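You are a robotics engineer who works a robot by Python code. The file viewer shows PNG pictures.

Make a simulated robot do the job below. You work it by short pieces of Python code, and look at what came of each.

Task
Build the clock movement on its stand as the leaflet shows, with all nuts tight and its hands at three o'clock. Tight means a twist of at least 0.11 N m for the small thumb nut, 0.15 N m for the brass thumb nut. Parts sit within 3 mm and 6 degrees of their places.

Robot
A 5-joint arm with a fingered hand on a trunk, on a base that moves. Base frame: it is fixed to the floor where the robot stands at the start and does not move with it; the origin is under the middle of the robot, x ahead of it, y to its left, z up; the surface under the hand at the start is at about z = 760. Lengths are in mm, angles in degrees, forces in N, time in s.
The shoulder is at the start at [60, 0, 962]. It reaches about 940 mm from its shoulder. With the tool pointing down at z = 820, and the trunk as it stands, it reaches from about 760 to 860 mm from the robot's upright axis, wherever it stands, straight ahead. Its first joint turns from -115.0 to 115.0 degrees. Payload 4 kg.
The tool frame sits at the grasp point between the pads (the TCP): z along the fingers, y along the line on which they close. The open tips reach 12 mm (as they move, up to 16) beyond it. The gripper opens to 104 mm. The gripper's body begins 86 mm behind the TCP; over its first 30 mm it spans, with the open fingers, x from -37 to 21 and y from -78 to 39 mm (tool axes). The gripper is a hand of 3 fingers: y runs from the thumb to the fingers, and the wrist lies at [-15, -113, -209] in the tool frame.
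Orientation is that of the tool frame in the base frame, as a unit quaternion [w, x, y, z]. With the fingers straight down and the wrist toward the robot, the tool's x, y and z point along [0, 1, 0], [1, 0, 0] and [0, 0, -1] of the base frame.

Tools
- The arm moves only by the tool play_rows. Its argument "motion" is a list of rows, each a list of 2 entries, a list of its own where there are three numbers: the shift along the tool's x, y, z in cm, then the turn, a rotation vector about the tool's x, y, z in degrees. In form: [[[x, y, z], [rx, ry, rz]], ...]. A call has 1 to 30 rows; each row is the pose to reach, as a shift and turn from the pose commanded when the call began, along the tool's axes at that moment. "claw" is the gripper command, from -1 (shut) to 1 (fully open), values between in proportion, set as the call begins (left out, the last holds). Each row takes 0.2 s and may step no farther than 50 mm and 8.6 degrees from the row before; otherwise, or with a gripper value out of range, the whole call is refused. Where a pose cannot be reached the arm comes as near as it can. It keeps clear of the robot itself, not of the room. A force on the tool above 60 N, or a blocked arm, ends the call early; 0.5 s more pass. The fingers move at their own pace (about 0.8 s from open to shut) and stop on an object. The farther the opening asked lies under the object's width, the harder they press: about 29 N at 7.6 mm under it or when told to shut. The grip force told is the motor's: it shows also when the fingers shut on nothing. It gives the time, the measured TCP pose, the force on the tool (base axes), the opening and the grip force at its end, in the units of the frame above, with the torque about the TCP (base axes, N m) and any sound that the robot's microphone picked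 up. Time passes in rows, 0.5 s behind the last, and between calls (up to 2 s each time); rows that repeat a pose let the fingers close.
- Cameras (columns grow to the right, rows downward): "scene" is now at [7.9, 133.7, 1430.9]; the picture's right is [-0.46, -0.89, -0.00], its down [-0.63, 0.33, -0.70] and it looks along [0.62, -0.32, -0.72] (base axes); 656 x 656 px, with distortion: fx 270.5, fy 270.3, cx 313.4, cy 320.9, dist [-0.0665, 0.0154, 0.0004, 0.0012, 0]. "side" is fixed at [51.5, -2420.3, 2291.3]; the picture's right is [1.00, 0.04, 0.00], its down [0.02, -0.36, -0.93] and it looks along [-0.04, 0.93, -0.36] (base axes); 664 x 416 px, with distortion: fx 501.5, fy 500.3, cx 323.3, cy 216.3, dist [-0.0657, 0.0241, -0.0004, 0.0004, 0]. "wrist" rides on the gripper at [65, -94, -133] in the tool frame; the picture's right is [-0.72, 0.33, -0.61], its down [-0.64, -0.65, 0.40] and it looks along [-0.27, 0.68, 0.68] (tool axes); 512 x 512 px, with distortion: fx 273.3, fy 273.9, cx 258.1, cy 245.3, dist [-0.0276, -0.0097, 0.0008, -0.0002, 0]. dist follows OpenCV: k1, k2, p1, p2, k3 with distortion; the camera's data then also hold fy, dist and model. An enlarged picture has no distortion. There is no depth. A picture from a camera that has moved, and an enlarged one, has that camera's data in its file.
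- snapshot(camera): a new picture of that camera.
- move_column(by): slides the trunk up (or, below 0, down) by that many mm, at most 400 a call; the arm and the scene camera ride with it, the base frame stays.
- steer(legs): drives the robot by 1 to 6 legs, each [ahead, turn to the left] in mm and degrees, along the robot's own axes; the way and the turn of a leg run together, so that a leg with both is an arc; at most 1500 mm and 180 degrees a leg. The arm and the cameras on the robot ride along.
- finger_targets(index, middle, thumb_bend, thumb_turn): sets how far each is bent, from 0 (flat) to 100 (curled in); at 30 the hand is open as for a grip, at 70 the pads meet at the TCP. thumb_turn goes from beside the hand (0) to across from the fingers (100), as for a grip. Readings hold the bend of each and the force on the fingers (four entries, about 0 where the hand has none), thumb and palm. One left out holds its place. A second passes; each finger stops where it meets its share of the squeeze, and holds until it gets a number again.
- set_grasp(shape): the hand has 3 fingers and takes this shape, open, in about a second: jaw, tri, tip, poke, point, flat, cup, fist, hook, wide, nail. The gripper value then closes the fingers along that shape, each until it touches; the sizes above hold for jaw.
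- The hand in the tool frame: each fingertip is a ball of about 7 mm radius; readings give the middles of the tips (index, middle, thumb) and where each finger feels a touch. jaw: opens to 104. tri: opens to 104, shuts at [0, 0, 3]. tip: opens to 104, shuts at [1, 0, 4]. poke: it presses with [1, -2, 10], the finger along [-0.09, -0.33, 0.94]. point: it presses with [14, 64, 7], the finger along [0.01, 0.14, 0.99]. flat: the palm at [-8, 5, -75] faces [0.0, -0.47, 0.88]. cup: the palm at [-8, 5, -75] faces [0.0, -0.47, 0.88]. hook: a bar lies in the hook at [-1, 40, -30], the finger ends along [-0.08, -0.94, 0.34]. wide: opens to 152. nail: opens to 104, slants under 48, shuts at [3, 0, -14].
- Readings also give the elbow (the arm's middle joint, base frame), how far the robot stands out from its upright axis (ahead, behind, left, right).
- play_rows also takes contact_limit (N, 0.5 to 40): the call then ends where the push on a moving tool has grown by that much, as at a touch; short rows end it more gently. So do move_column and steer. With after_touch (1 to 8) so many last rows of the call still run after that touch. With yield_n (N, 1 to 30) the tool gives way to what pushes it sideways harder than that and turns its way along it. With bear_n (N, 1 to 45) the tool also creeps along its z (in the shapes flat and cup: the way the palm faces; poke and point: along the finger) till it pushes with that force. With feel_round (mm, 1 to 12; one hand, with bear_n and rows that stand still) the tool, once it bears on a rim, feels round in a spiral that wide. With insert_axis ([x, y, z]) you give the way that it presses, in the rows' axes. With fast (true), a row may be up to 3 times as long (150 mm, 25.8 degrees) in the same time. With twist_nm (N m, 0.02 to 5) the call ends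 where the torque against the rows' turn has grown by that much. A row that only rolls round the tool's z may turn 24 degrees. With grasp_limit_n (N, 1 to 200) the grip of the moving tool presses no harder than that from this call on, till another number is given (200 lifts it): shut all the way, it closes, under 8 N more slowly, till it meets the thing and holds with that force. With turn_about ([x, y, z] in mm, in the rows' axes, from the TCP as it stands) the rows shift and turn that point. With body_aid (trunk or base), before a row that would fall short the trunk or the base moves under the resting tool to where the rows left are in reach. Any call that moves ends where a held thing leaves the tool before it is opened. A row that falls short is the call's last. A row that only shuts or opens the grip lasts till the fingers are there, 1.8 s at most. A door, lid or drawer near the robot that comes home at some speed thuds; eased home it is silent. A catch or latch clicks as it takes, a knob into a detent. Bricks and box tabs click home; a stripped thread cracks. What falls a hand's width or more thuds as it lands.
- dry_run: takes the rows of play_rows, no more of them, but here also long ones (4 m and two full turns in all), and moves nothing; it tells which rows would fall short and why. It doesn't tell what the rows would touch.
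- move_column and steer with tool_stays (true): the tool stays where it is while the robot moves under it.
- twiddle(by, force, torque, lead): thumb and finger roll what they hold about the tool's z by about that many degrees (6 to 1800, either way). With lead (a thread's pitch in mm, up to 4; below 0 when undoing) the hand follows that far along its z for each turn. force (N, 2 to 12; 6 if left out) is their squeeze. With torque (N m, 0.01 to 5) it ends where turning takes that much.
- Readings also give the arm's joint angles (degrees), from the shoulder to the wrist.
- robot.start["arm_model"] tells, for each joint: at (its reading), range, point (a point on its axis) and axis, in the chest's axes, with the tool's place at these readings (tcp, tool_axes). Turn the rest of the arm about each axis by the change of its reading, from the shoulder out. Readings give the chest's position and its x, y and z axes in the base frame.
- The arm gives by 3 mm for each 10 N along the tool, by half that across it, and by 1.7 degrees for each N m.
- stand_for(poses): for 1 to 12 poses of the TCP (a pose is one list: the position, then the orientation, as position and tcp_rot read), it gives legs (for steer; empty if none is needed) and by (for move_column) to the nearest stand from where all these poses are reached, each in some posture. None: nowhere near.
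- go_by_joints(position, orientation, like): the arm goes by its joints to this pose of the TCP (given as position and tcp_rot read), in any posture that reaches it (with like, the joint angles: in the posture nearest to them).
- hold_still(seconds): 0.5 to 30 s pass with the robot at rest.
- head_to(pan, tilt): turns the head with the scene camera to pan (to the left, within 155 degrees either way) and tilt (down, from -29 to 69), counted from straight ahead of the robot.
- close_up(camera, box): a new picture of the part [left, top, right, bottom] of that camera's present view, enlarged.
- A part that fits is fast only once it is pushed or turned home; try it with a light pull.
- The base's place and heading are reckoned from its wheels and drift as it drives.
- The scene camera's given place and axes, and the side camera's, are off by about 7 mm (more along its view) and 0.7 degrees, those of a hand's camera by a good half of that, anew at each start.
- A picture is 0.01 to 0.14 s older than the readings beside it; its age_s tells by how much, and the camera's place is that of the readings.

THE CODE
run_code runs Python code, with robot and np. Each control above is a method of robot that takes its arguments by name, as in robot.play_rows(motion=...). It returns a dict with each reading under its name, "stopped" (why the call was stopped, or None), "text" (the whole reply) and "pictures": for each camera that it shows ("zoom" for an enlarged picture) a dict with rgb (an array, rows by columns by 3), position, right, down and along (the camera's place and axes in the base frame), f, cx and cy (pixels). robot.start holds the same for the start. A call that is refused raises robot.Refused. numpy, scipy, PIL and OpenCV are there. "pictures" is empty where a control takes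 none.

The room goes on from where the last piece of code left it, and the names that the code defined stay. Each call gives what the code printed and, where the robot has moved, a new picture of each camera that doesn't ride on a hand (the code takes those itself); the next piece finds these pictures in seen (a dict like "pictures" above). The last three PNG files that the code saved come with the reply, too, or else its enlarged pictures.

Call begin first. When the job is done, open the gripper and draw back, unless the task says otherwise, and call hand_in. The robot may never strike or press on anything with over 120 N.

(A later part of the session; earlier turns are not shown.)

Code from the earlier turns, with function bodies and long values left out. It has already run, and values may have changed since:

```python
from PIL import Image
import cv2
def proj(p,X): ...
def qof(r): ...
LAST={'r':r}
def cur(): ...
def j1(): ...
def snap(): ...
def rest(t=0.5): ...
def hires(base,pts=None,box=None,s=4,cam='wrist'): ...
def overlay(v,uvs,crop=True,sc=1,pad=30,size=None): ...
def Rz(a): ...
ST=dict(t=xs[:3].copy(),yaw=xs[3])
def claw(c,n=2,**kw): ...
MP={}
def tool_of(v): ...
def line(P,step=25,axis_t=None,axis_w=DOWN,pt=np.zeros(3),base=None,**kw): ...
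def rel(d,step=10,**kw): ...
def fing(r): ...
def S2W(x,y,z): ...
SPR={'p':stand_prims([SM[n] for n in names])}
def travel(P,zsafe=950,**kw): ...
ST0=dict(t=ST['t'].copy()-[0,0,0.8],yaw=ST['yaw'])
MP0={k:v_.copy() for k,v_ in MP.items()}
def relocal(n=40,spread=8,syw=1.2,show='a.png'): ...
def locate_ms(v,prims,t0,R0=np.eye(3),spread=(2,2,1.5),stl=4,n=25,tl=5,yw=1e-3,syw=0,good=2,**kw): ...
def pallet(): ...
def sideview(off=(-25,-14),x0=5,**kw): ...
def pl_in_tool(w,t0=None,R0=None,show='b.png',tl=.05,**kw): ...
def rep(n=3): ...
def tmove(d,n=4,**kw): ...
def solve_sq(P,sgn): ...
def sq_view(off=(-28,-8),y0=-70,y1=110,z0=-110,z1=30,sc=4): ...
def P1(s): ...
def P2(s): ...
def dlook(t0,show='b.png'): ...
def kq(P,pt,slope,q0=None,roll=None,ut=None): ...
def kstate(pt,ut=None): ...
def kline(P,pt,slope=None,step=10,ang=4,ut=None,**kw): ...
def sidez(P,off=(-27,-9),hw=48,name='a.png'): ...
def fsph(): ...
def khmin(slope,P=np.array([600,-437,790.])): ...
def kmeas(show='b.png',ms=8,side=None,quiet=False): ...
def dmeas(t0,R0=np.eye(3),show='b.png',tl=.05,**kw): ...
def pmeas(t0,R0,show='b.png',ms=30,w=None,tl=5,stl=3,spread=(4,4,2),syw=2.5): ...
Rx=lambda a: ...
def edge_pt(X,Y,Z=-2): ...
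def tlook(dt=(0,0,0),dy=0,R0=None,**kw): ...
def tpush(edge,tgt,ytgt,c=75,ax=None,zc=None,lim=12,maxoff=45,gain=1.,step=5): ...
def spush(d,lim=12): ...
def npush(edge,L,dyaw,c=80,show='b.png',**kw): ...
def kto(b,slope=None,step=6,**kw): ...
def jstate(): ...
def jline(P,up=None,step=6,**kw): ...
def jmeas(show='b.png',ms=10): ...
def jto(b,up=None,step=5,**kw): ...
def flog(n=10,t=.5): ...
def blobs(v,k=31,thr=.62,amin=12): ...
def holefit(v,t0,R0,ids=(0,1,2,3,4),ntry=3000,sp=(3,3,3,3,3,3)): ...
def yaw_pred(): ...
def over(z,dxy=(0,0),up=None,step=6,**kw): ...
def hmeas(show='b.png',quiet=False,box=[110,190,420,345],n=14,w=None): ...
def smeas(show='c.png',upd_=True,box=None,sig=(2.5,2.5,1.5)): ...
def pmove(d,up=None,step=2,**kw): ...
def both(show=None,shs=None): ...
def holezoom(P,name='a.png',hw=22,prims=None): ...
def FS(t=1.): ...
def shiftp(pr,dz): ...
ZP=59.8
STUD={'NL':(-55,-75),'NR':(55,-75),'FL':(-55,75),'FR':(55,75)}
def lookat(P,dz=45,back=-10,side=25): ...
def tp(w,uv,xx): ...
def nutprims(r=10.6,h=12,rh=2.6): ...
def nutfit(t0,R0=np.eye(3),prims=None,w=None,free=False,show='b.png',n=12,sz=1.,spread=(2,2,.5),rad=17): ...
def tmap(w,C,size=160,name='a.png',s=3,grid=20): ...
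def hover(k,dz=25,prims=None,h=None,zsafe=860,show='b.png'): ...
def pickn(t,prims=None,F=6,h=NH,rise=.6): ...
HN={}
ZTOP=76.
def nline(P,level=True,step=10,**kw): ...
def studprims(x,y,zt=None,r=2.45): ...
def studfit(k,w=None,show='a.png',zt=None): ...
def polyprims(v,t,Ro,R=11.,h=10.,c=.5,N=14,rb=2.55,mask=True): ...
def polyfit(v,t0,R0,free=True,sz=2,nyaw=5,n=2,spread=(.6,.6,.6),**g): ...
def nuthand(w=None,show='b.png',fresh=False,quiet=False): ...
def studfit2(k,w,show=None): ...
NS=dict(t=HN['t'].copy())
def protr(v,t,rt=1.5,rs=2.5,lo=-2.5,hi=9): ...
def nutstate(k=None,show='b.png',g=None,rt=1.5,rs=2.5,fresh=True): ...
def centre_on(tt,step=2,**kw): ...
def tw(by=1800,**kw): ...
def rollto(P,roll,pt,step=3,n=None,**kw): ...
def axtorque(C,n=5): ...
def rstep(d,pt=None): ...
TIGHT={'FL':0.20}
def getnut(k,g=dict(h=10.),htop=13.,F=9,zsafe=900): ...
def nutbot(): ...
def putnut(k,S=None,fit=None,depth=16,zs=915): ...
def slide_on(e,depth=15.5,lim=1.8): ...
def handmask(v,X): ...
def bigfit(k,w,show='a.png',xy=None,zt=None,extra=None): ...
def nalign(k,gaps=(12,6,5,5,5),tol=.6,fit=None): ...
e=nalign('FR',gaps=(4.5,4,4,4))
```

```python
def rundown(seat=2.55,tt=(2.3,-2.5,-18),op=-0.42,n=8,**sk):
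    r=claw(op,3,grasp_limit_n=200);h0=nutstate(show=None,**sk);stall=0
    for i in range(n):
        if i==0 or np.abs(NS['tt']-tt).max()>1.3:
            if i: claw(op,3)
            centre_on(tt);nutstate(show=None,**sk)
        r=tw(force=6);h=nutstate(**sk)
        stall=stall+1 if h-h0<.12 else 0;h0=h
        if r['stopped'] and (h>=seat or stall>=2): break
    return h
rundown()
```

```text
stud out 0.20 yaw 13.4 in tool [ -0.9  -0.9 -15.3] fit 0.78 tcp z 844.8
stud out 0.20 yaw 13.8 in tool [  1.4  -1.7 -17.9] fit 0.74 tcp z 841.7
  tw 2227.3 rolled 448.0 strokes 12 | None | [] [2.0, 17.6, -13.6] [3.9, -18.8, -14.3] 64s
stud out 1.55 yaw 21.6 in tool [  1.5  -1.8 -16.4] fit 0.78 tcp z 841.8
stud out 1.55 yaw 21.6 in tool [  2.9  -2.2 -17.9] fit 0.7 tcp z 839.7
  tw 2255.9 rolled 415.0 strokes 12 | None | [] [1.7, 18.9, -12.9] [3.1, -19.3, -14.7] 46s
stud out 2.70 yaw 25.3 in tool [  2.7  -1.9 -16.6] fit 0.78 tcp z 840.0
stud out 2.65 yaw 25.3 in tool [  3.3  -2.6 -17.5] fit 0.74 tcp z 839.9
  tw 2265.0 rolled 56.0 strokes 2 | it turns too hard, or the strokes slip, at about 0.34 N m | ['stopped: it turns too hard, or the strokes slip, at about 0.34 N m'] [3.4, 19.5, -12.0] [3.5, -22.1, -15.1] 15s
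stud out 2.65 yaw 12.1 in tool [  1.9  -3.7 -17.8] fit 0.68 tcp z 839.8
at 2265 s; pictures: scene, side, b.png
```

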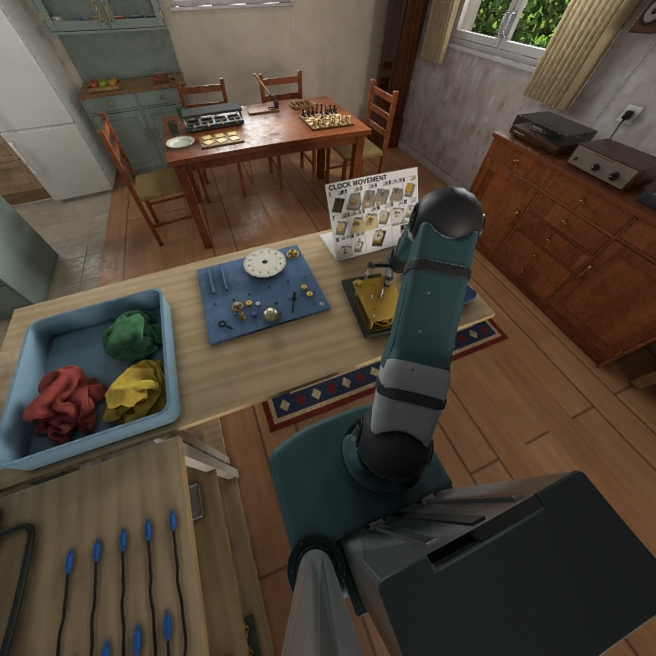

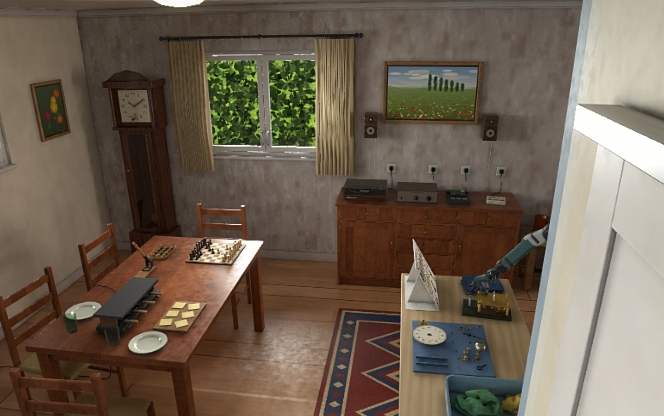

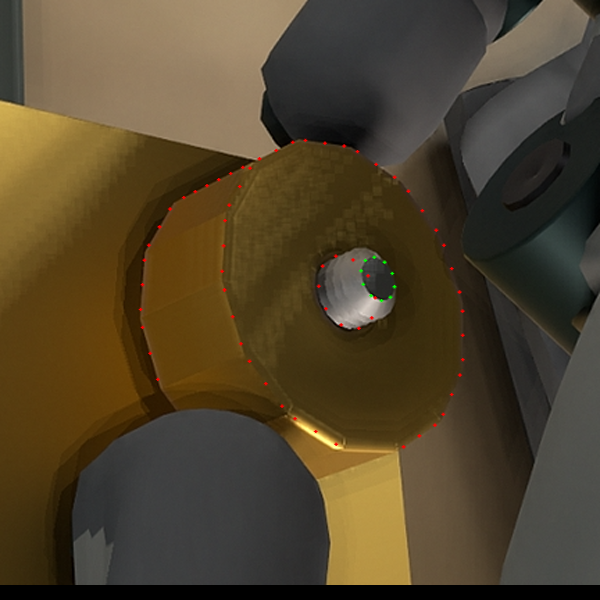

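```python
def tighten(T=0.205,tt=(1.8,-1.8,-17.8),op=-0.38,r0=-12,r1=14,strokes=4,lim=200,d=3,**sk):
    tt=np.array(tt,float);best=0
    for s in range(strokes):
        claw(op,3);p,R=cur();rollto(p+R@NS['tt']+[0,0,2],r0,tt,contact_limit=5);nutstate(show=None,**sk)
        for k in range(2):
            r=rollto(NS['t'],r0,tt,n=3,contact_limit=3);nutstate(show=None,**sk)
            if np.abs(NS['tt']-tt).max()<.8: break
        M0,F0=axtorque(NS['t'],3);claw(-1,8,grasp_limit_n=lim);rest(1);hit=0
        while qof(LAST['r'])[4]<r1:
            r=rstep(d,tt+[0,0,3]);M,F=axtorque(NS['t'],3);r=LAST['r'];print('  roll',qof(r)[4],'Mz %.3f'%M[2],'F',F.round(1),r['finger forces'][0],r['finger forces'][4],r.get('sound',''),end=' | ');nutstate(**sk)
            best=max(best,M[2])
            if M[2]>T:
                M2,_=axtorque(NS['t'],4);print('  confirm %.3f'%M2[2])
                if M2[2]>T-.015: hit=1;break
            if min(r['finger forces'][0],r['finger forces'][4])<3: print('  grip lost');break
        claw(op,4);nutstate(**sk)
        if hit: break
    p,R=cur();rollto(p+R@tt+[0,0,28],0,tt,contact_limit=6);return hit,best
TIGHT['FR']=tighten();print(TIGHT)
```

```text
stud out 2.65 yaw 11.9 in tool [  2.   -1.7 -15.7] fit 0.82 tcp z 841.5
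stud out 2.70 yaw 12.0 in tool [  1.4  -1.9 -18.1] fit 0.84 tcp z 839.5
  roll -9.5 Mz 0.097 F [ 3.  -4.5  0.8] 24.3 28.0  | stud out 2.70 yaw 11.0 in tool [  0.2  -0.2 -18.1] fit 0.8 tcp z 838.8
  roll -6.3 Mz 0.116 F [ 4.3 -2.8  0.1] 24.7 28.6  | stud out 2.70 yaw 9.7 in tool [  0.1  -0.  -18.3] fit 0.8 tcp z 838.8
  roll -3.1 Mz 0.107 F [ 4.2 -2.3  0.2] 23.6 27.6  | stud out 2.70 yaw 4.6 in tool [  0.4  -0.2 -18.6] fit 0.8 tcp z 838.4
  roll -0.4 Mz 0.119 F [3.5 0.4 1.4] 24.1 27.6  | stud out 2.70 yaw 3.4 in tool [ -0.1   0.2 -19. ] fit 0.82 tcp z 837.9
  roll 2.5 Mz 0.125 F [ 4.  -3.3  0.1] 23.2 28.0  | stud out 2.70 yaw 24.3 in tool [  0.4  -0.1 -19. ] fit 0.76 tcp z 838.0
  roll 5.7 Mz 0.124 F [ 3.4 -3.8  0.3] 23.5 29.0  | stud out 2.70 yaw 22.4 in tool [  0.6  -0.1 -19.1] fit 0.66 tcp z 836.6
  roll 8.8 Mz 0.173 F [ 4.  -3.9  0.2] 24.2 30.2  | stud out 2.70 yaw 21.8 in tool [  0.4   0.1 -19.2] fit 0.63 tcp z 839.2
  roll 11.4 Mz 0.182 F [ 3.7 -4.7  0.3] 24.4 30.8  | stud out 2.70 yaw 20.4 in tool [  0.4   0.3 -19.3] fit 0.7 tcp z 839.1
  roll 14.9 Mz -0.002 F [-15.   -0.9   1.6] 33.9 0.1  | stud out 0.30 yaw 25.7 in tool [  0.   -8.5 -16.3] fit 0.18 tcp z 841.6
  grip lost
stud out -0.55 yaw 20.6 in tool [ -0.2 -12.8 -21.9] fit 0.36 tcp z 841.3
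stud out 1.15 yaw 18.7 in tool [ -1.    7.8 -12.4] fit 0.19 tcp z 844.2
stud out 2.70 yaw 20.4 in tool [ -0.8  -1.5 -17.7] fit 0.8 tcp z 837.9
stud out 2.70 yaw 20.6 in tool [  1.5  -0.8 -17.2] fit 0.83 tcp z 840.7
  roll -9.4 Mz 0.023 F [-1.7 -2.4 -0.5] 25.6 23.6  | stud out 2.75 yaw 21.2 in tool [  1.6  -0.3 -17.2] fit 0.83 tcp z 838.9
  roll -6.5 Mz 0.026 F [-1.7 -3.1  0.1] 25.2 23.8  | stud out 2.75 yaw 21.1 in tool [  1.4  -0.5 -17.4] fit 0.84 tcp z 839.6
  roll -3.2 Mz 0.073 F [-1.6 -4.8  0.3] 25.7 25.1  | stud out 2.75 yaw 20.7 in tool [  1.4  -0.4 -17.4] fit 0.81 tcp z 839.4
  roll -0.3 Mz 0.110 F [-2.8 -7.1 -0.1] 26.5 25.7  | stud out 2.75 yaw 20.4 in tool [  1.7  -0.6 -17.5] fit 0.74 tcp z 840.4
  roll 2.7 Mz 0.114 F [-5.9 -5.4  0.5] 28.4 23.9  | stud out 2.70 yaw 19.3 in tool [  1.3  -0.6 -17.6] fit 0.75 tcp z 840.0
  roll 5.7 Mz 0.148 F [-5.3 -6.1 -0.4] 28.2 25.0  | stud out 2.70 yaw 17.2 in tool [  1.2  -0.8 -17.9] fit 0.69 tcp z 839.0
  roll 8.6 Mz 0.189 F [-6.7 -6.8 -0.3] 28.5 25.1  | stud out 2.70 yaw 14.8 in tool [  1.4  -0.8 -17.7] fit 0.63 tcp z 839.2
  roll 11.5 Mz 0.184 F [-7.5 -9.9  0.7] 30.5 29.1  | stud out 2.75 yaw 12.3 in tool [  1.8  -0.7 -18.1] fit 0.63 tcp z 838.8
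  roll 14.4 Mz 0.166 F [-8.3 -9.8  1.2] 31.0 29.5  | stud out -0.90 yaw 7.0 in tool [  3.   -0.1 -18.7] fit 0.16 tcp z 840.2
stud out 2.70 yaw 11.3 in tool [  2.4  -0.7 -18.1] fit 0.7 tcp z 840.2
stud out 2.65 yaw 11.3 in tool [  4.   -1.7 -15.1] fit 0.85 tcp z 842.2
stud out 2.65 yaw 11.2 in tool [  1.9  -2.2 -17. ] fit 0.89 tcp z 840.7
stud out 2.65 yaw 11.0 in tool [  2.3  -1.7 -17.5] fit 0.84 tcp z 839.5
  roll -9.4 Mz -0.029 F [-1.3 -4.9 -0. ] 25.5 27.7  | stud out 2.70 yaw 12.3 in tool [  1.5  -1.4 -18.1] fit 0.78 tcp z 839.1
  roll -6.6 Mz -0.026 F [ -1.6 -10.3   0.7] 27.1 31.6  | stud out 2.70 yaw 12.1 in tool [  1.3  -1.2 -18.2] fit 0.8 tcp z 838.7
  roll -3.3 Mz -0.014 F [ -4.3 -13.4   0.8] 29.5 33.6  | stud out 2.70 yaw 12.0 in tool [  1.2  -0.9 -18.2] fit 0.75 tcp z 837.8
  roll -0.5 Mz 0.082 F [ -3.2 -10.9   1.1] 27.0 30.2  | stud out 2.70 yaw 11.8 in tool [  1.6  -1.2 -18.2] fit 0.77 tcp z 839.4
  roll 2.5 Mz 0.086 F [ -6.1 -12.2  -0. ] 28.4 30.3  | stud out 2.70 yaw 12.0 in tool [  1.6  -1.1 -18.3] fit 0.68 tcp z 839.0
  roll 5.6 Mz 0.065 F [-4.9 -9.9  0.4] 28.1 29.4  | stud out 2.70 yaw 11.6 in tool [  1.1  -1.  -18.3] fit 0.66 tcp z 838.7
  roll 8.2 Mz 0.121 F [ -7.7 -10.6   0.5] 30.5 28.6  | stud out 2.70 yaw 11.9 in tool [  1.2  -0.8 -18. ] fit 0.65 tcp z 838.1
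  roll 11.4 Mz 0.163 F [ -8.7 -10.4  -0.2] 30.5 28.6  | stud out 2.70 yaw 11.2 in tool [  1.3  -0.9 -18. ] fit 0.64 tcp z 838.2
  roll 14.3 Mz 0.182 F [ -7.1 -15.    1.3] 30.4 34.9  | stud out 2.70 yaw 10.3 in tool [  1.6  -1.  -18.1] fit 0.67 tcp z 839.1
stud out 2.65 yaw 11.1 in tool [  3.1  -1.6 -18. ] fit 0.76 tcp z 839.7
stud out 2.70 yaw 11.5 in tool [  2.4  -1.4 -16.3] fit 0.86 tcp z 840.6
stud out 2.65 yaw 11.3 in tool [  1.6  -1.8 -16.7] fit 0.89 tcp z 840.2
stud out 2.70 yaw 11.1 in tool [  1.1  -1.7 -18.7] fit 0.89 tcp z 838.9
  roll -9.1 Mz -0.037 F [-2.3 -5.2  0.1] 24.4 24.1  | stud out 2.75 yaw 12.7 in tool [  0.6  -0.6 -18.5] fit 0.78 tcp z 838.9
  roll -5.9 Mz -0.073 F [-2.3 -4.9 -0.2] 26.0 26.5  | stud out 2.75 yaw 13.0 in tool [ -0.1  -0.3 -18.6] fit 0.81 tcp z 838.2
  roll -3.2 Mz -0.028 F [-2.2 -4.9 -0.3] 26.0 26.2  | stud out 2.75 yaw 13.0 in tool [ -0.2  -0.2 -18.7] fit 0.81 tcp z 838.3
  roll -0.1 Mz 0.002 F [-1.1 -7.7  0.8] 25.3 28.1  | stud out 2.70 yaw 13.2 in tool [ -0.1  -0.3 -19. ] fit 0.75 tcp z 838.1
  roll 2.6 Mz 0.029 F [ -5.7 -12.   -0.2] 27.9 28.9  | stud out 2.70 yaw 13.0 in tool [  0.8  -0.1 -18.9] fit 0.69 tcp z 838.2
  roll 5.9 Mz 0.072 F [-4.8 -8.   0.1] 27.3 26.6  | stud out 2.75 yaw 13.0 in tool [  0.2   0.1 -18.8] fit 0.7 tcp z 837.0
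  roll 8.7 Mz 0.079 F [ -6.8 -11.3   0.5] 28.4 28.1  | stud out 2.70 yaw 12.8 in tool [  0.7   0.1 -18.8] fit 0.61 tcp z 837.0
  roll 11.7 Mz 0.107 F [ -5.2 -10.    0.6] 28.2 28.2  | stud out 2.70 yaw 12.2 in tool [  0.5   0.1 -18.9] fit 0.67 tcp z 838.2
  roll 14.8 Mz 0.148 F [-5.4 -9.6  0.1] 28.1 28.0  | stud out 2.70 yaw 12.0 in tool [  0.3   0.1 -18.9] fit 0.67 tcp z 838.3
stud out 2.70 yaw 12.5 in tool [  1.2  -0.4 -18.9] fit 0.63 tcp z 839.0
{'FL': 0.2, 'FR': (0, np.float64(0.18895880475309035))}
at 2396 s; pictures: scene, side, b.png
```

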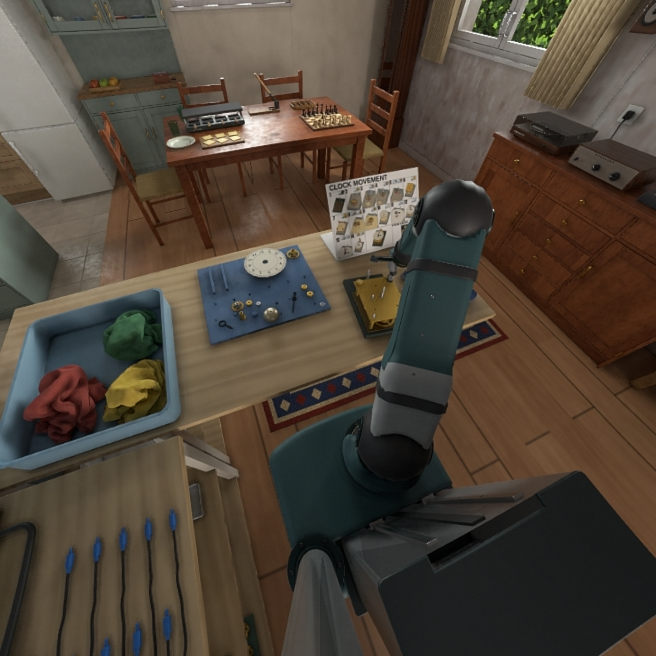

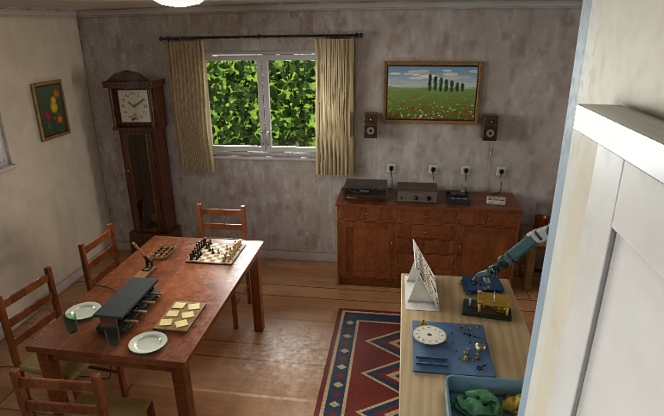

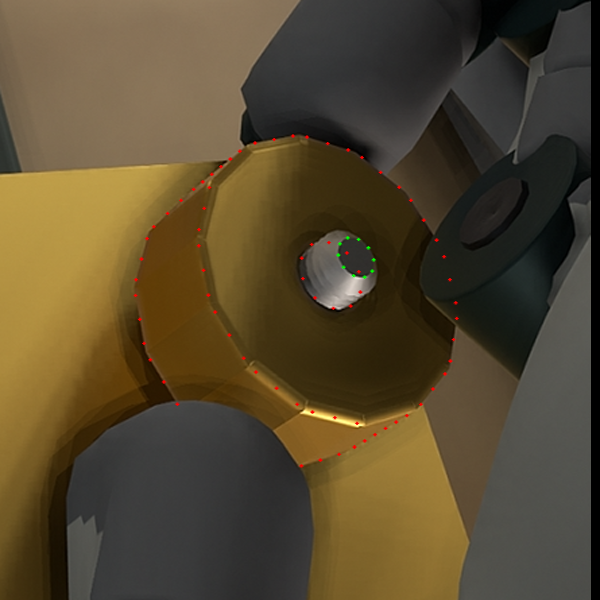

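```python
TIGHT['FR']=0.19
SPR['p']=[p for p in SPR['p'] if not(p[0]=='cyl' and p[1]==55 and p[2]==75)]
def viewstand():
    d=ST['t'][:2]-j1()[:2];d/=np.linalg.norm(d);p,R=cur()
    line([p[0],p[1],max(p[2],950)],step=15);line([*(ST['t'][:2]-25*d),985])
viewstand();t0,y0=ST['t'].copy(),ST['yaw'];MPs={k:v.copy() for k,v in MP.items()}
relocal(n=40,spread=5,syw=2);print(ST['t']-t0,ST['yaw']-y0)
# the stand moved, not the mat: keep the parts where they were
for k in MPs: MP[k]=MPs[k];MP0[k]=ST0['t']+Rz(ST0['yaw']-ST['yaw'])@(MPs[k]-ST['t'])
s=robot.snapshot(camera='scene')['pictures']['scene'];u=proj(s,S2W(0,75,65))
travel([830,-230,900]);
s=robot.snapshot(camera='scene')['pictures']['scene'];w=snap();Image.fromarray(w['rgb']).resize((800,800)).save('c.png')
```

```text
coarse [1.26 0.93 0.48] -1.1749440284537513 0.79
stand [951.14  20.2  785.52] 83.4160916592799 0.82 0.24
[ 2.35 -0.51  2.44] -1.6441432834449046
at 2403 s; pictures: scene, side, a.png, c.png
```

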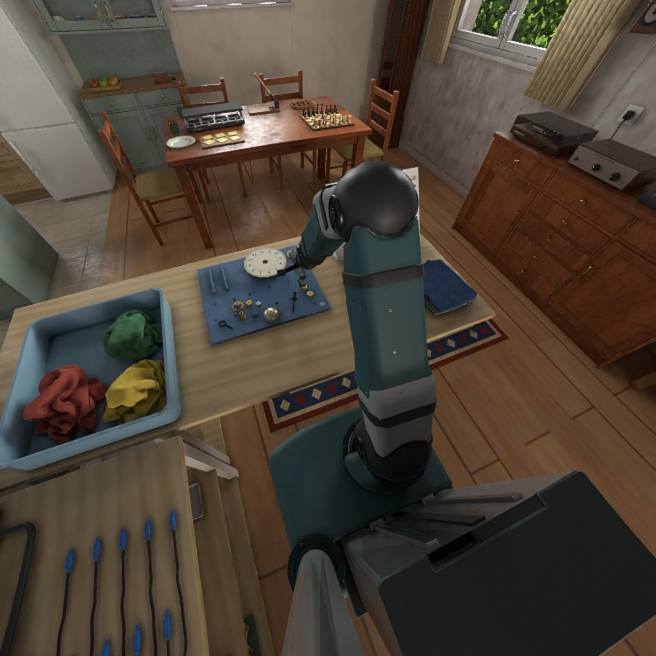

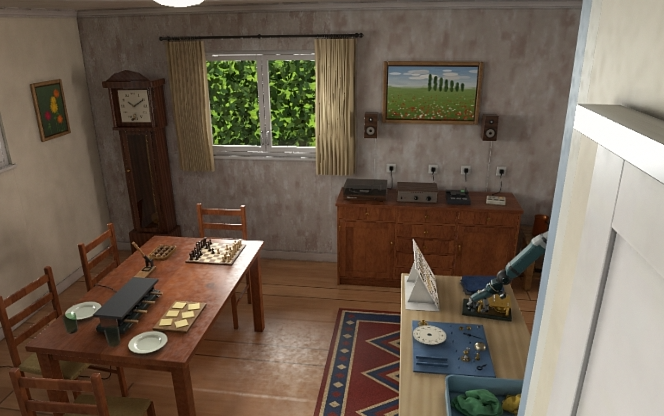

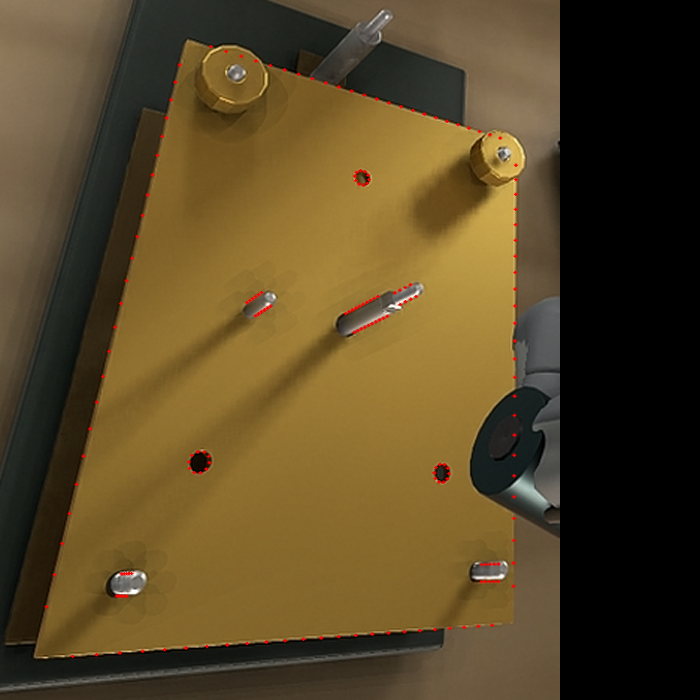

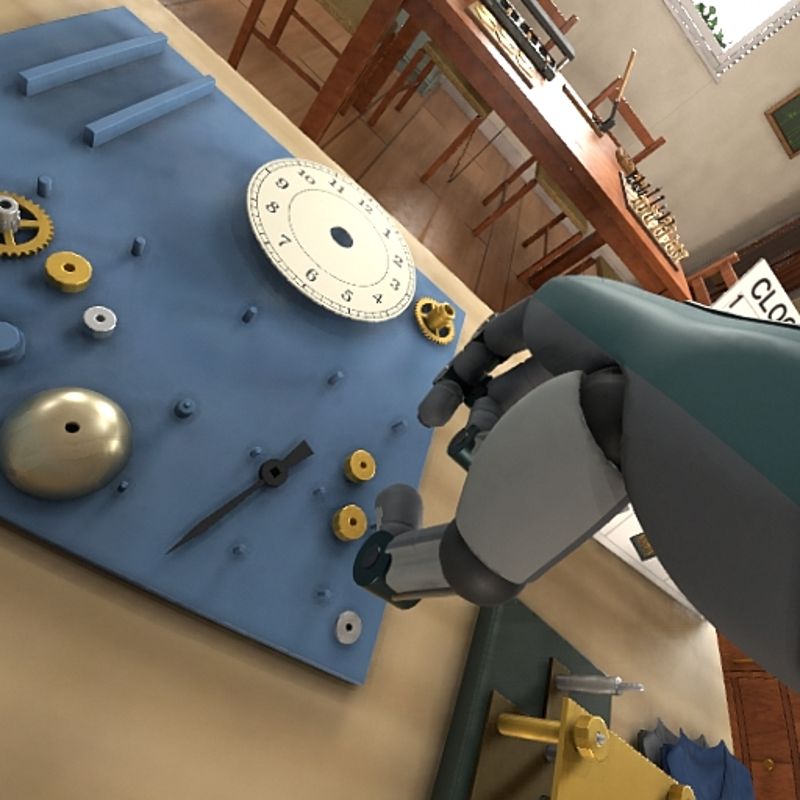

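```python
ok=getnut('n4',zsafe=860)
if ok and HN['score']>.55 and abs(HN['tt'][0]-2)<3.5:
    e=putnut('NR')
    if np.hypot(*e[:2])<.8: slide_on(e)
```

```text
n4 [ 803.9 -184.8  780.2] [-0.4  0.8 -0.8] 0.78
  offset [ 1.1 -0.4 -8.5] 0.8
STOP: stopped in row 6: the force on the tool changed by as much as was asked; the commanded pose now lies on the row's line, as far along as the tool got
  touch at NP z 777.8 [None, None, [-7.2, -45.7, -14.8]]
  w 14.1 gf 8.9 ff [9.0, 0.1, 0.0, 0.0, 9.2, 0.0] tips [[2.9, 13.6, -13.6], [-9.5, -1.5, -58.7], [2.3, -16.8, -15.0]] F [0.0, -0.2, 0.4] M [0.01, 0.0, 0.04] [('touch', [[3.7, 9.7, -13.3], None, [3.5, -11.1, -14.7]])]
  w 14.1 gf 8.7 ff [9.0, 0.0, 0.0, 0.0, 9.0, 0.1] tips [[2.9, 13.6, -13.6], [-9.5, -1.5, -58.7], [2.3, -16.8, -15.0]] F [-0.2, 0.0, -0.6] M [0.03, 0.02, 0.02] [('touch', [[3.9, 10.4, -12.4], None, [4.3, -11.4, -15.2]])]
nut in tool [  2.7  -0.5 -15.8] tilt [-0.9  1.5] world tilt [-1.5  0.8] 0.62 0.2 tips [  2.9  13.6 -13.6] [  2.3 -16.8 -15. ]
  w 13.9 gf 8.5 ff [8.8, 0.0, 0.0, 0.1, 8.7, 0.1] tips [[2.9, 13.6, -13.6], [-9.5, -1.5, -58.7], [2.3, -16.8, -15.0]] F [-0.3, 0.3, -0.7] M [-0.02, 0.01, -0.02] [('touch', [[3.5, 10.7, -13.0], None, [3.4, -11.4, -14.3]])]
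stud shift [0.3 1.1 0.4] 0.85
nut in tool [  3.2  -0.9 -16.1] tilt [0.4 0.6] world tilt [-0.5  0.2] 0.72 0.15 tips [  2.9  13.6 -13.6] [  2.3 -16.8 -15. ]
  err [ -0.49  -1.55 -21.62] 0.23 0.72 [  3.2  -0.9 -16.1]
  err [ -0.55  -0.63 -12.36] 0.22 0.74 [  3.2  -0.9 -16.1]
  err [-0.62  0.69 -7.02] 0.19 0.71 [  3.3  -1.  -16.1]
  err [-0.05  0.34 -6.38] 0.18 0.71 [  3.3  -1.  -16.1]
STOP: stopped in row 17: the force on the tool changed by as much as was asked; the commanded pose now lies on the row's line, as far along as the tool got
  w 13.9 gf 8.7 ff [10.6, 0.0, 0.1, 0.0, 10.2, 0.0] tips [[2.9, 13.6, -13.6], [-9.5, -1.5, -58.7], [3.0, -16.5, -15.1]] F [-0.4, 2.0, -0.3] M [0.0, 0.02, -0.02] [('touch', [[4.8, 10.1, -13.3], None, [4.6, -10.7, -14.2]])]
nut in tool [  4.   -0.5 -16.5] tilt [8.7 1.5] world tilt [-6.9 -5.5] 0.62 0.07 tips [  2.9  13.6 -13.6] [  3.  -16.5 -15.1]
bottom below stud top 8.0
at 2428 s; pictures: scene, side, a.png, b.png
```

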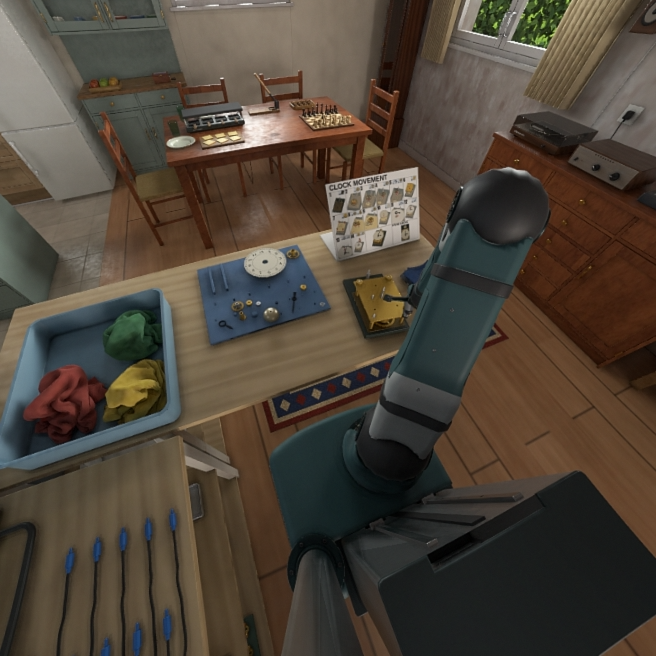

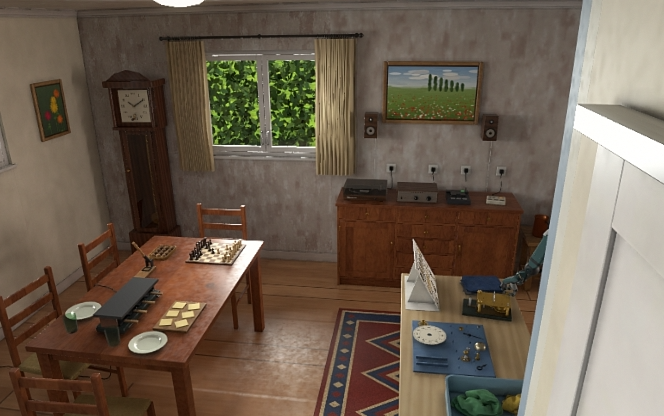

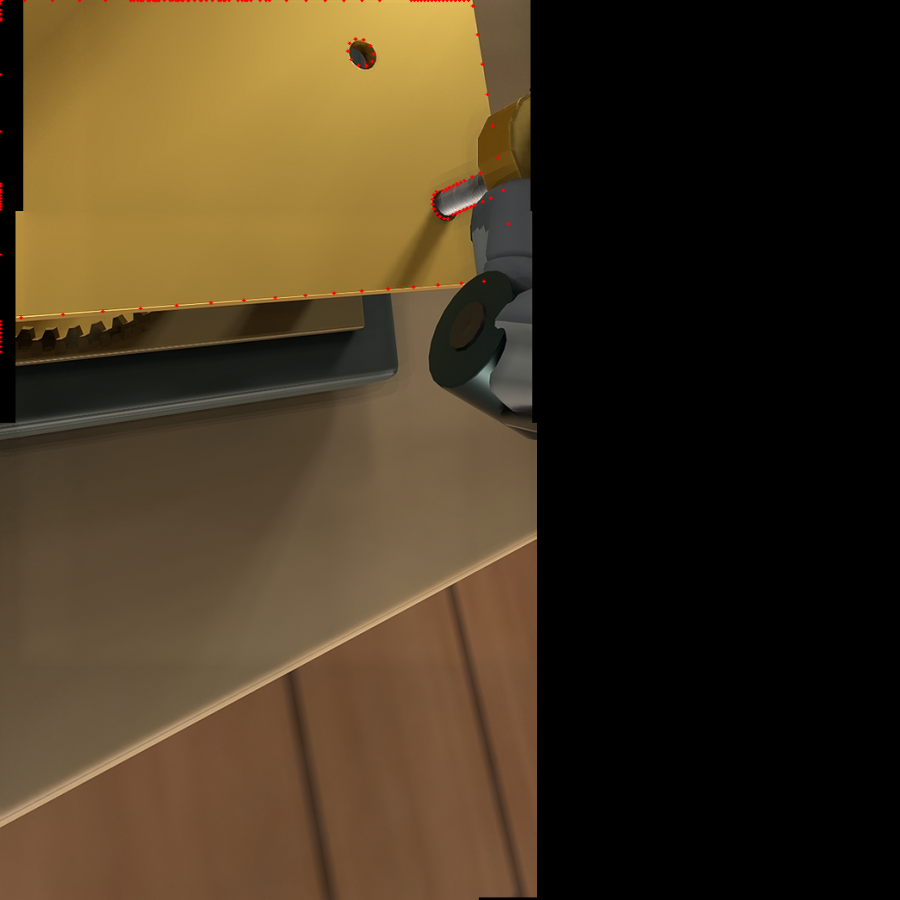

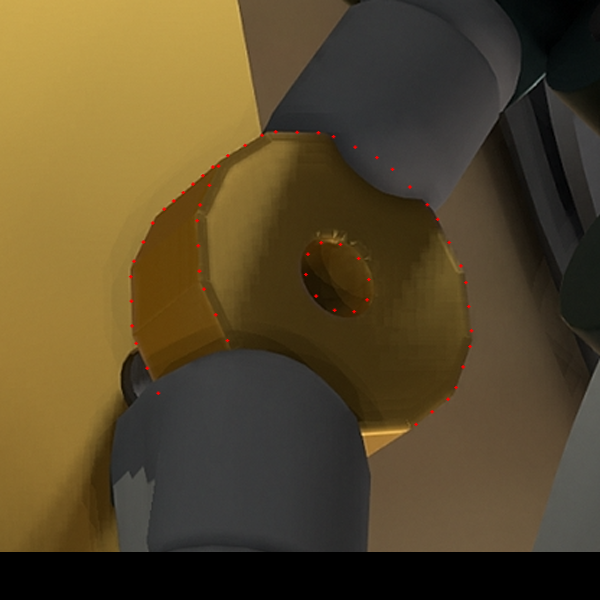

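```python
def finish_slide(left,n=3):
    for i in range(n):
        tl=HN['R'][:2,2]
        if np.hypot(*tl)>.03: rel(np.r_[-tl*9,0.2]);nuthand()
        p,R=cur();z0=p[2];r=rel([0,0,-left],step=1,contact_limit=2.2);fing(r);nuthand();left-=z0-cur()[0][2];NS['t']=HN['t'].copy()
        if np.hypot(*HN['R'][:2,2])<.012 or left<1.5: break
    return left
print(finish_slide(7.))
```

```text
nut in tool [  3.8  -0.4 -16.1] tilt [2.2 1.1] world tilt [-2.4 -1.1] 0.67 0.1 tips [  2.9  13.6 -13.6] [  3.  -16.5 -15.1]
  w 13.9 gf 8.6 ff [10.5, 0.0, 0.1, 0.0, 9.9, 0.0] tips [[2.9, 13.6, -13.6], [-9.5, -1.5, -58.7], [3.0, -16.5, -15.1]] F [0.8, 1.9, -0.8] M [-0.02, 0.01, 0.01] [('touch', [[3.7, 10.5, -12.7], None, [3.5, -11.3, -15.3]])]
nut in tool [  3.8  -0.6 -16.3] tilt [1.4 1.7] world tilt [-2.2 -0.1] 0.65 0.11 tips [  2.9  13.6 -13.6] [  3.  -16.5 -15.1]
-0.8999999999999773
at 2431 s; pictures: scene, side, b.png
```

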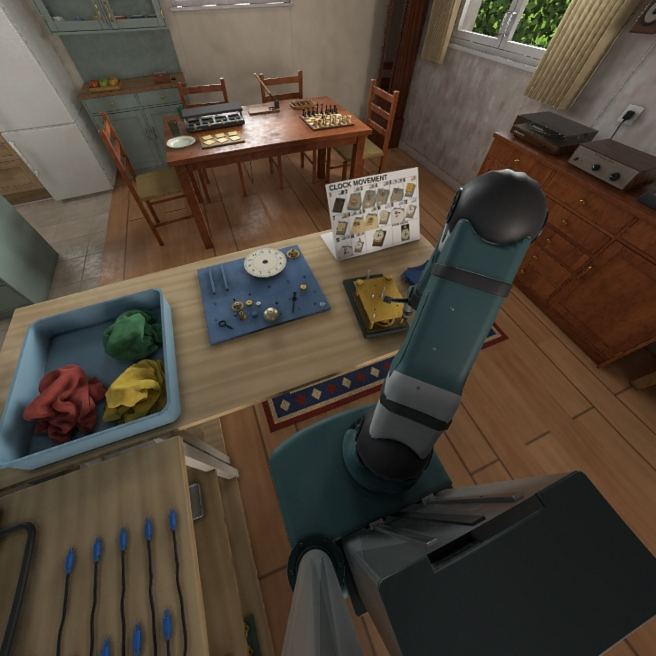

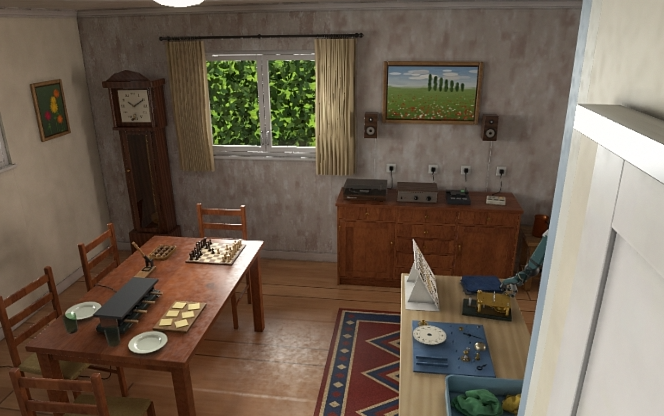

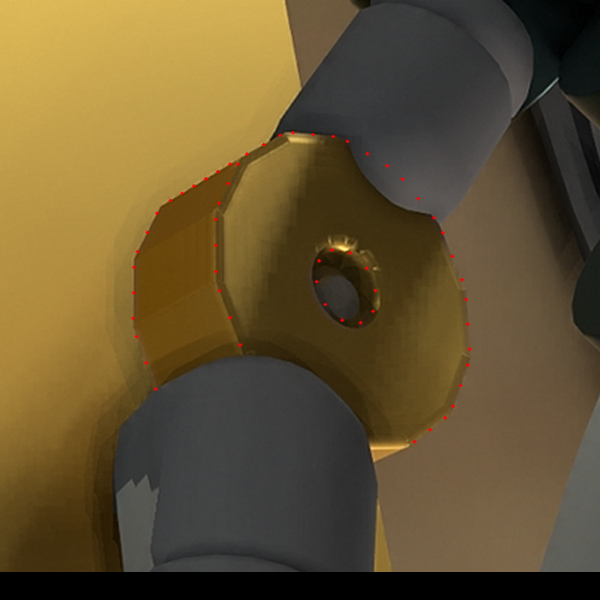

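```python
r=rel([.3,.1,-3.5],step=.7,contact_limit=2.2);fing(r);nuthand();NS['t']=HN['t'].copy()
h=nutstate()
if h>-.6: rundown()
```

```text
STOP: stopped in row 4: the force on the tool changed by as much as was asked; the commanded pose now lies on the row's line, as far along as the tool got
  w 13.8 gf 8.9 ff [10.3, 0.0, 0.0, 0.0, 9.3, 0.1] tips [[4.3, 13.6, -12.7], [-9.5, -1.5, -58.7], [3.0, -16.5, -15.1]] F [0.7, 1.9, -0.7] M [0.01, 0.01, 0.02] [('touch', [[4.2, 10.0, -13.8], None, [4.1, -11.9, -14.3]])]
nut in tool [  3.8  -0.8 -16. ] tilt [-0.3  0.3] world tilt [-0.   0.3] 0.67 0.15 tips [  4.3  13.6 -12.7] [  3.  -16.5 -15.1]
stud out 0.25 yaw 6.6 in tool [  3.6  -0.2 -15.4] fit 0.68 tcp z 843.5
stud out 0.20 yaw 6.8 in tool [  3.5  -0.6 -15.4] fit 0.76 tcp z 844.0
stud out 0.20 yaw 7.3 in tool [  2.7  -2.7 -19.5] fit 0.71 tcp z 840.5
  tw 2461.3 rolled 397.0 strokes 12 | None | [] [3.2, 17.5, -13.1] [4.5, -21.6, -14.7] 38s
stud out 1.25 yaw 12.2 in tool [  2.4  -2.8 -18. ] fit 0.76 tcp z 840.6
  tw 2487.6 rolled 389.0 strokes 12 | None | [] [1.5, 17.5, -14.7] [4.5, -19.6, -14.9] 42s
stud out 2.60 yaw 3.6 in tool [  1.9  -2.4 -16.8] fit 0.72 tcp z 840.8
  tw 2496.7 rolled 89.0 strokes 3 | it turns too hard, or the strokes slip, at about 0.13 N m | ['stopped: it turns too hard, or the strokes slip, at about 0.13 N m'] [2.6, 18.7, -13.3] [3.5, -20.2, -15.4] 15s
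stud out 2.70 yaw 1.4 in tool [  1.8  -2.6 -16.7] fit 0.78 tcp z 840.8
at 2497 s; pictures: scene, side, b.png
```

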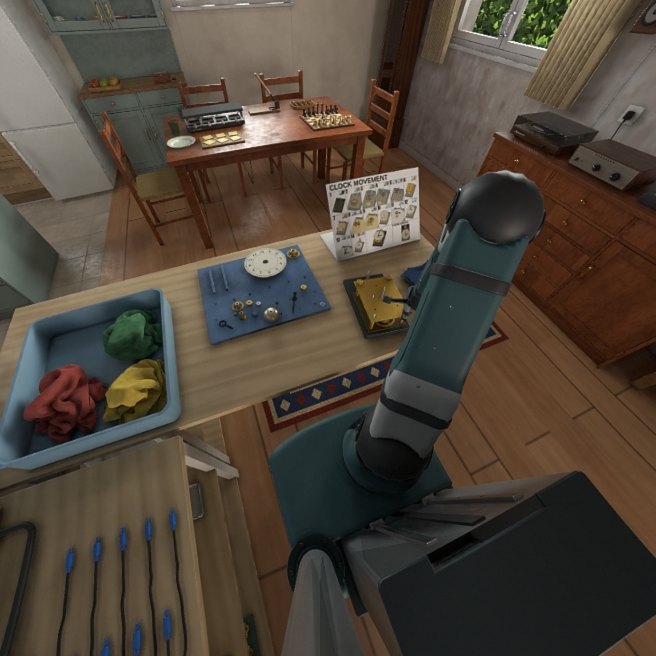

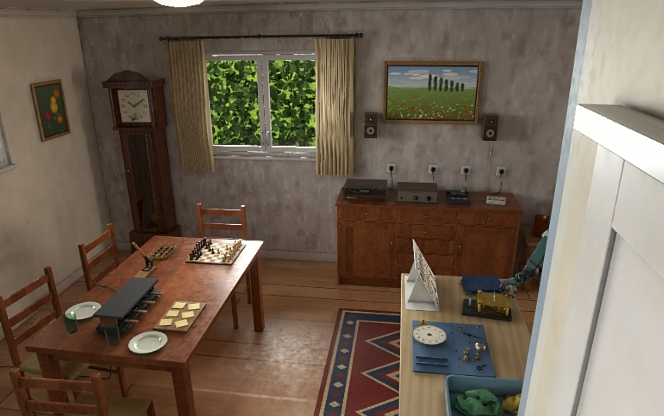

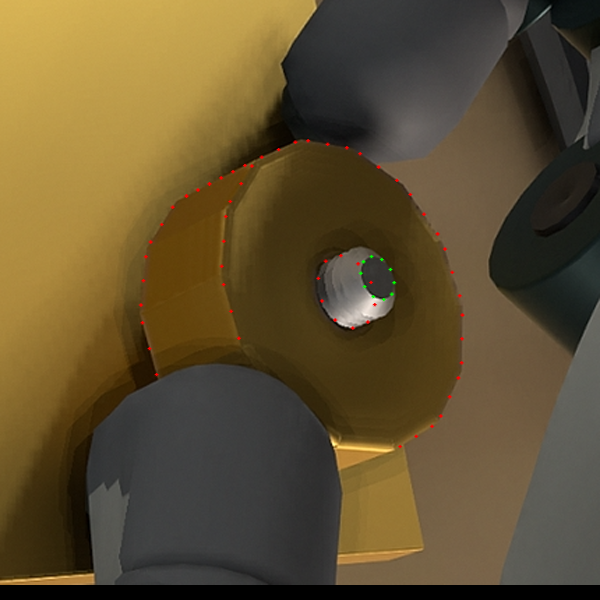

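```python
def rstep2(d,pt,F,k=.22):
    p,R=cur();dv=np.clip(k*np.array(F)*[1,1,.5],-1.5,1.5)*(np.abs(F)>1.2)
    return rollto(p+R@pt+dv,qof(LAST['r'])[4]+d,pt,n=max(1,int(np.ceil(abs(d)/2))))
def tighten(T=0.195,tt=(1.8,-1.3,-17.6),op=-0.38,r0=-15,r1=15,strokes=3,lim=200,d=3,tol=.8,**sk):
    tt=np.array(tt,float);best=0;N=(sk.get('g') or HN['g']).get('N',14)
    for s in range(strokes):
        claw(op,3);p,R=cur();rollto(p+R@NS['tt']+[0,0,2],r0,tt,contact_limit=5);nutstate(show=None,**sk)
        for k in range(3):
            r=rollto(NS['t'],r0,tt,n=3,contact_limit=3);nutstate(show=None,**sk)
            if np.abs(NS['tt']-tt).max()<tol: break
        C=NS['t'].copy();claw(-1,8,grasp_limit_n=lim);rest(1);hit=0;M,F=axtorque(C,2);print('  closed Mz %.3f'%M[2],F.round(1))
        while qof(LAST['r'])[4]<r1:
            r=rstep2(d,tt+[0,.5,3],F);M,F=axtorque(C,3);r=LAST['r'];print('  roll',qof(r)[4],'Mz %.3f'%M[2],'F',F.round(1),r['finger forces'][0],r['finger forces'][4],r.get('sound',''),end=' | ');nutstate(**sk)
            if NS['score']>.55: C=NS['t'].copy()
            else: NS['t']=C.copy();p,R=cur();NS['tt']=R.T@(C-p)
            best=max(best,M[2])
            if M[2]>T:
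                M2,_=axtorque(C,4);print('  confirm %.3f'%M2[2])
                if M2[2]>T-.015: hit=1;break
            if min(r['finger forces'][0],r['finger forces'][4])<3: print('  grip lost');break
        claw(op,4);NS['t']=C.copy();nutstate(**sk)
        if hit: break
    p,R=cur();rollto(p+R@tt+[0,0,28],0,tt,contact_limit=6);return hit,round(best,3)
TIGHT['NR']=tighten();print(TIGHT)
```

```text
stud out 2.65 yaw 1.3 in tool [  1.2  -0.7 -15.7] fit 0.73 tcp z 842.3
stud out 2.70 yaw 1.5 in tool [  2.2  -1.1 -17.1] fit 0.74 tcp z 839.9
  closed Mz 0.045 [7.8 6.8 4. ]
  roll -12.0 Mz 0.069 F [2.2 2.2 0.4] 27.1 27.9  | stud out 2.75 yaw 0.8 in tool [  4.   -0.6 -17. ] fit 0.67 tcp z 841.0
  roll -8.6 Mz 0.143 F [5.8 5.2 1.1] 28.9 32.8  | stud out 2.75 yaw 23.9 in tool [  4.   -0.1 -16.9] fit 0.68 tcp z 840.2
  roll -6.2 Mz 0.142 F [ 0.9 -2.1  0.6] 26.6 28.5  | stud out 2.70 yaw 23.0 in tool [  6.8  -0.3 -17. ] fit 0.69 tcp z 839.3
  roll -3.2 Mz 0.163 F [ 2.5  1.3 -0.4] 28.1 29.0  | stud out 2.70 yaw 21.6 in tool [  6.4  -0.3 -17. ] fit 0.7 tcp z 839.8
  roll -0.3 Mz 0.159 F [-1.2 -0.4  0.2] 26.3 25.4  | stud out 2.70 yaw 19.2 in tool [  8.7  -0.5 -17. ] fit 0.68 tcp z 839.5
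  roll 2.7 Mz 0.143 F [-2.  -0.5 -2.4] 27.0 27.1  | stud out 2.70 yaw 19.0 in tool [  8.8  -0.9 -16.9] fit 0.73 tcp z 839.6
  roll 5.9 Mz 0.148 F [ 2.2 -0.5 -3.1] 26.4 30.3  | stud out 2.70 yaw 17.8 in tool [  8.3  -1.  -16.5] fit 0.72 tcp z 840.6
  roll 9.6 Mz -0.170 F [17.1 14.4  0.4] 27.0 22.2  | stud out 2.70 yaw 23.2 in tool [ 12.3  -2.1 -16.8] fit 0.61 tcp z 839.4
  roll 12.2 Mz -0.077 F [11.3 11.3 -0. ] 25.4 24.3  | stud out 2.70 yaw 23.2 in tool [ 13.8  -2.9 -16.2] fit 0.62 tcp z 839.7
  roll 15.1 Mz 0.004 F [ 6.3 12.9  0.4] 0.0 0.0  | stud out 2.25 yaw 21.6 in tool [ 13.7  -5.3 -11.1] fit 0.34 tcp z 840.7
  grip lost
stud out 2.65 yaw 21.4 in tool [ 14.1  -7.7 -15.4] fit 0.68 tcp z 838.9
stud out 2.65 yaw 21.5 in tool [  0.2  -0.4 -16.5] fit 0.77 tcp z 840.3
stud out 2.70 yaw 21.3 in tool [  1.   -0.5 -17.2] fit 0.76 tcp z 839.4
stud out 2.70 yaw 21.5 in tool [  2.1  -1.6 -17. ] fit 0.76 tcp z 839.5
  closed Mz -0.013 [10.8  7.   0.9]
  roll -12.0 Mz 0.075 F [ 3.4 -0.4  0.4] 24.7 26.6  | stud out 2.70 yaw 21.5 in tool [  4.7  -0.7 -17.9] fit 0.65 tcp z 839.7
  roll -9.0 Mz 0.086 F [3.2 0.8 0.1] 24.6 26.0  | stud out 2.75 yaw 21.1 in tool [  4.7  -0.4 -17.4] fit 0.67 tcp z 839.7
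  roll -6.1 Mz 0.118 F [ 1.9  1.3 -0.2] 25.3 25.9  | stud out 2.75 yaw 20.7 in tool [  5.1  -0.6 -17.5] fit 0.65 tcp z 840.4
  roll -3.0 Mz 0.135 F [2.4 3.1 0. ] 26.3 28.8  | stud out 2.70 yaw 20.5 in tool [  5.1  -0.2 -17.2] fit 0.73 tcp z 840.8
  roll 0.0 Mz 0.141 F [ 3.4  1.  -0.4] 25.6 28.4  | stud out 2.70 yaw 19.0 in tool [  5.6  -0.3 -17. ] fit 0.71 tcp z 840.7
  roll 3.1 Mz 0.165 F [3.7 2.9 0.3] 24.7 27.7  | stud out 2.70 yaw 14.6 in tool [  6.7  -0.3 -17.4] fit 0.69 tcp z 838.9
  roll 6.0 Mz 0.126 F [ 0.2  0.3 -0.5] 22.8 23.0  | stud out 2.75 yaw 12.7 in tool [  8.3  -0.4 -17.2] fit 0.66 tcp z 839.7
  roll 8.9 Mz 0.138 F [ 2.1 -1.4  0.2] 22.6 25.7  | stud out 2.70 yaw 12.6 in tool [  8.4  -0.6 -17. ] fit 0.63 tcp z 839.8
  roll 11.7 Mz 0.175 F [-1.5 -0.7  0. ] 24.6 24.3  | stud out 2.70 yaw 12.2 in tool [  8.6  -0.7 -17.1] fit 0.65 tcp z 839.6
  roll 15.5 Mz -0.123 F [18.3 14.7  0.3] 29.9 24.6  | stud out 2.75 yaw 14.2 in tool [ 13.   -1.  -15.7] fit 0.63 tcp z 839.3
stud out 2.65 yaw 13.9 in tool [ 11.4  -0.6 -16.3] fit 0.69 tcp z 840.0
stud out 2.65 yaw 13.7 in tool [  1.4  -2.6 -13.6] fit 0.81 tcp z 842.6
stud out 2.70 yaw 13.7 in tool [  2.2  -3.  -16.2] fit 0.74 tcp z 841.7
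STOP: stopped in row 3: the force on the tool changed by as much as was asked; the commanded pose now lies on the row's line, as far along as the tool got
stud out 2.70 yaw 13.7 in tool [  2.   -1.6 -17.2] fit 0.76 tcp z 839.4
  closed Mz 0.122 [ 4.4 -2.8  1.1]
  roll -12.3 Mz 0.217 F [-0.3 -4.3  0.1] 30.4 29.5  | stud out 2.70 yaw 8.6 in tool [  0.9  -0.4 -17. ] fit 0.68 tcp z 841.3
  confirm 0.195
stud out 2.70 yaw 9.1 in tool [  3.2  -1.  -17.3] fit 0.75 tcp z 839.9
{'FL': 0.2, 'FR': 0.19, 'NR': (1, np.float64(0.217))}
at 2584 s; pictures: scene, side, b.png
```

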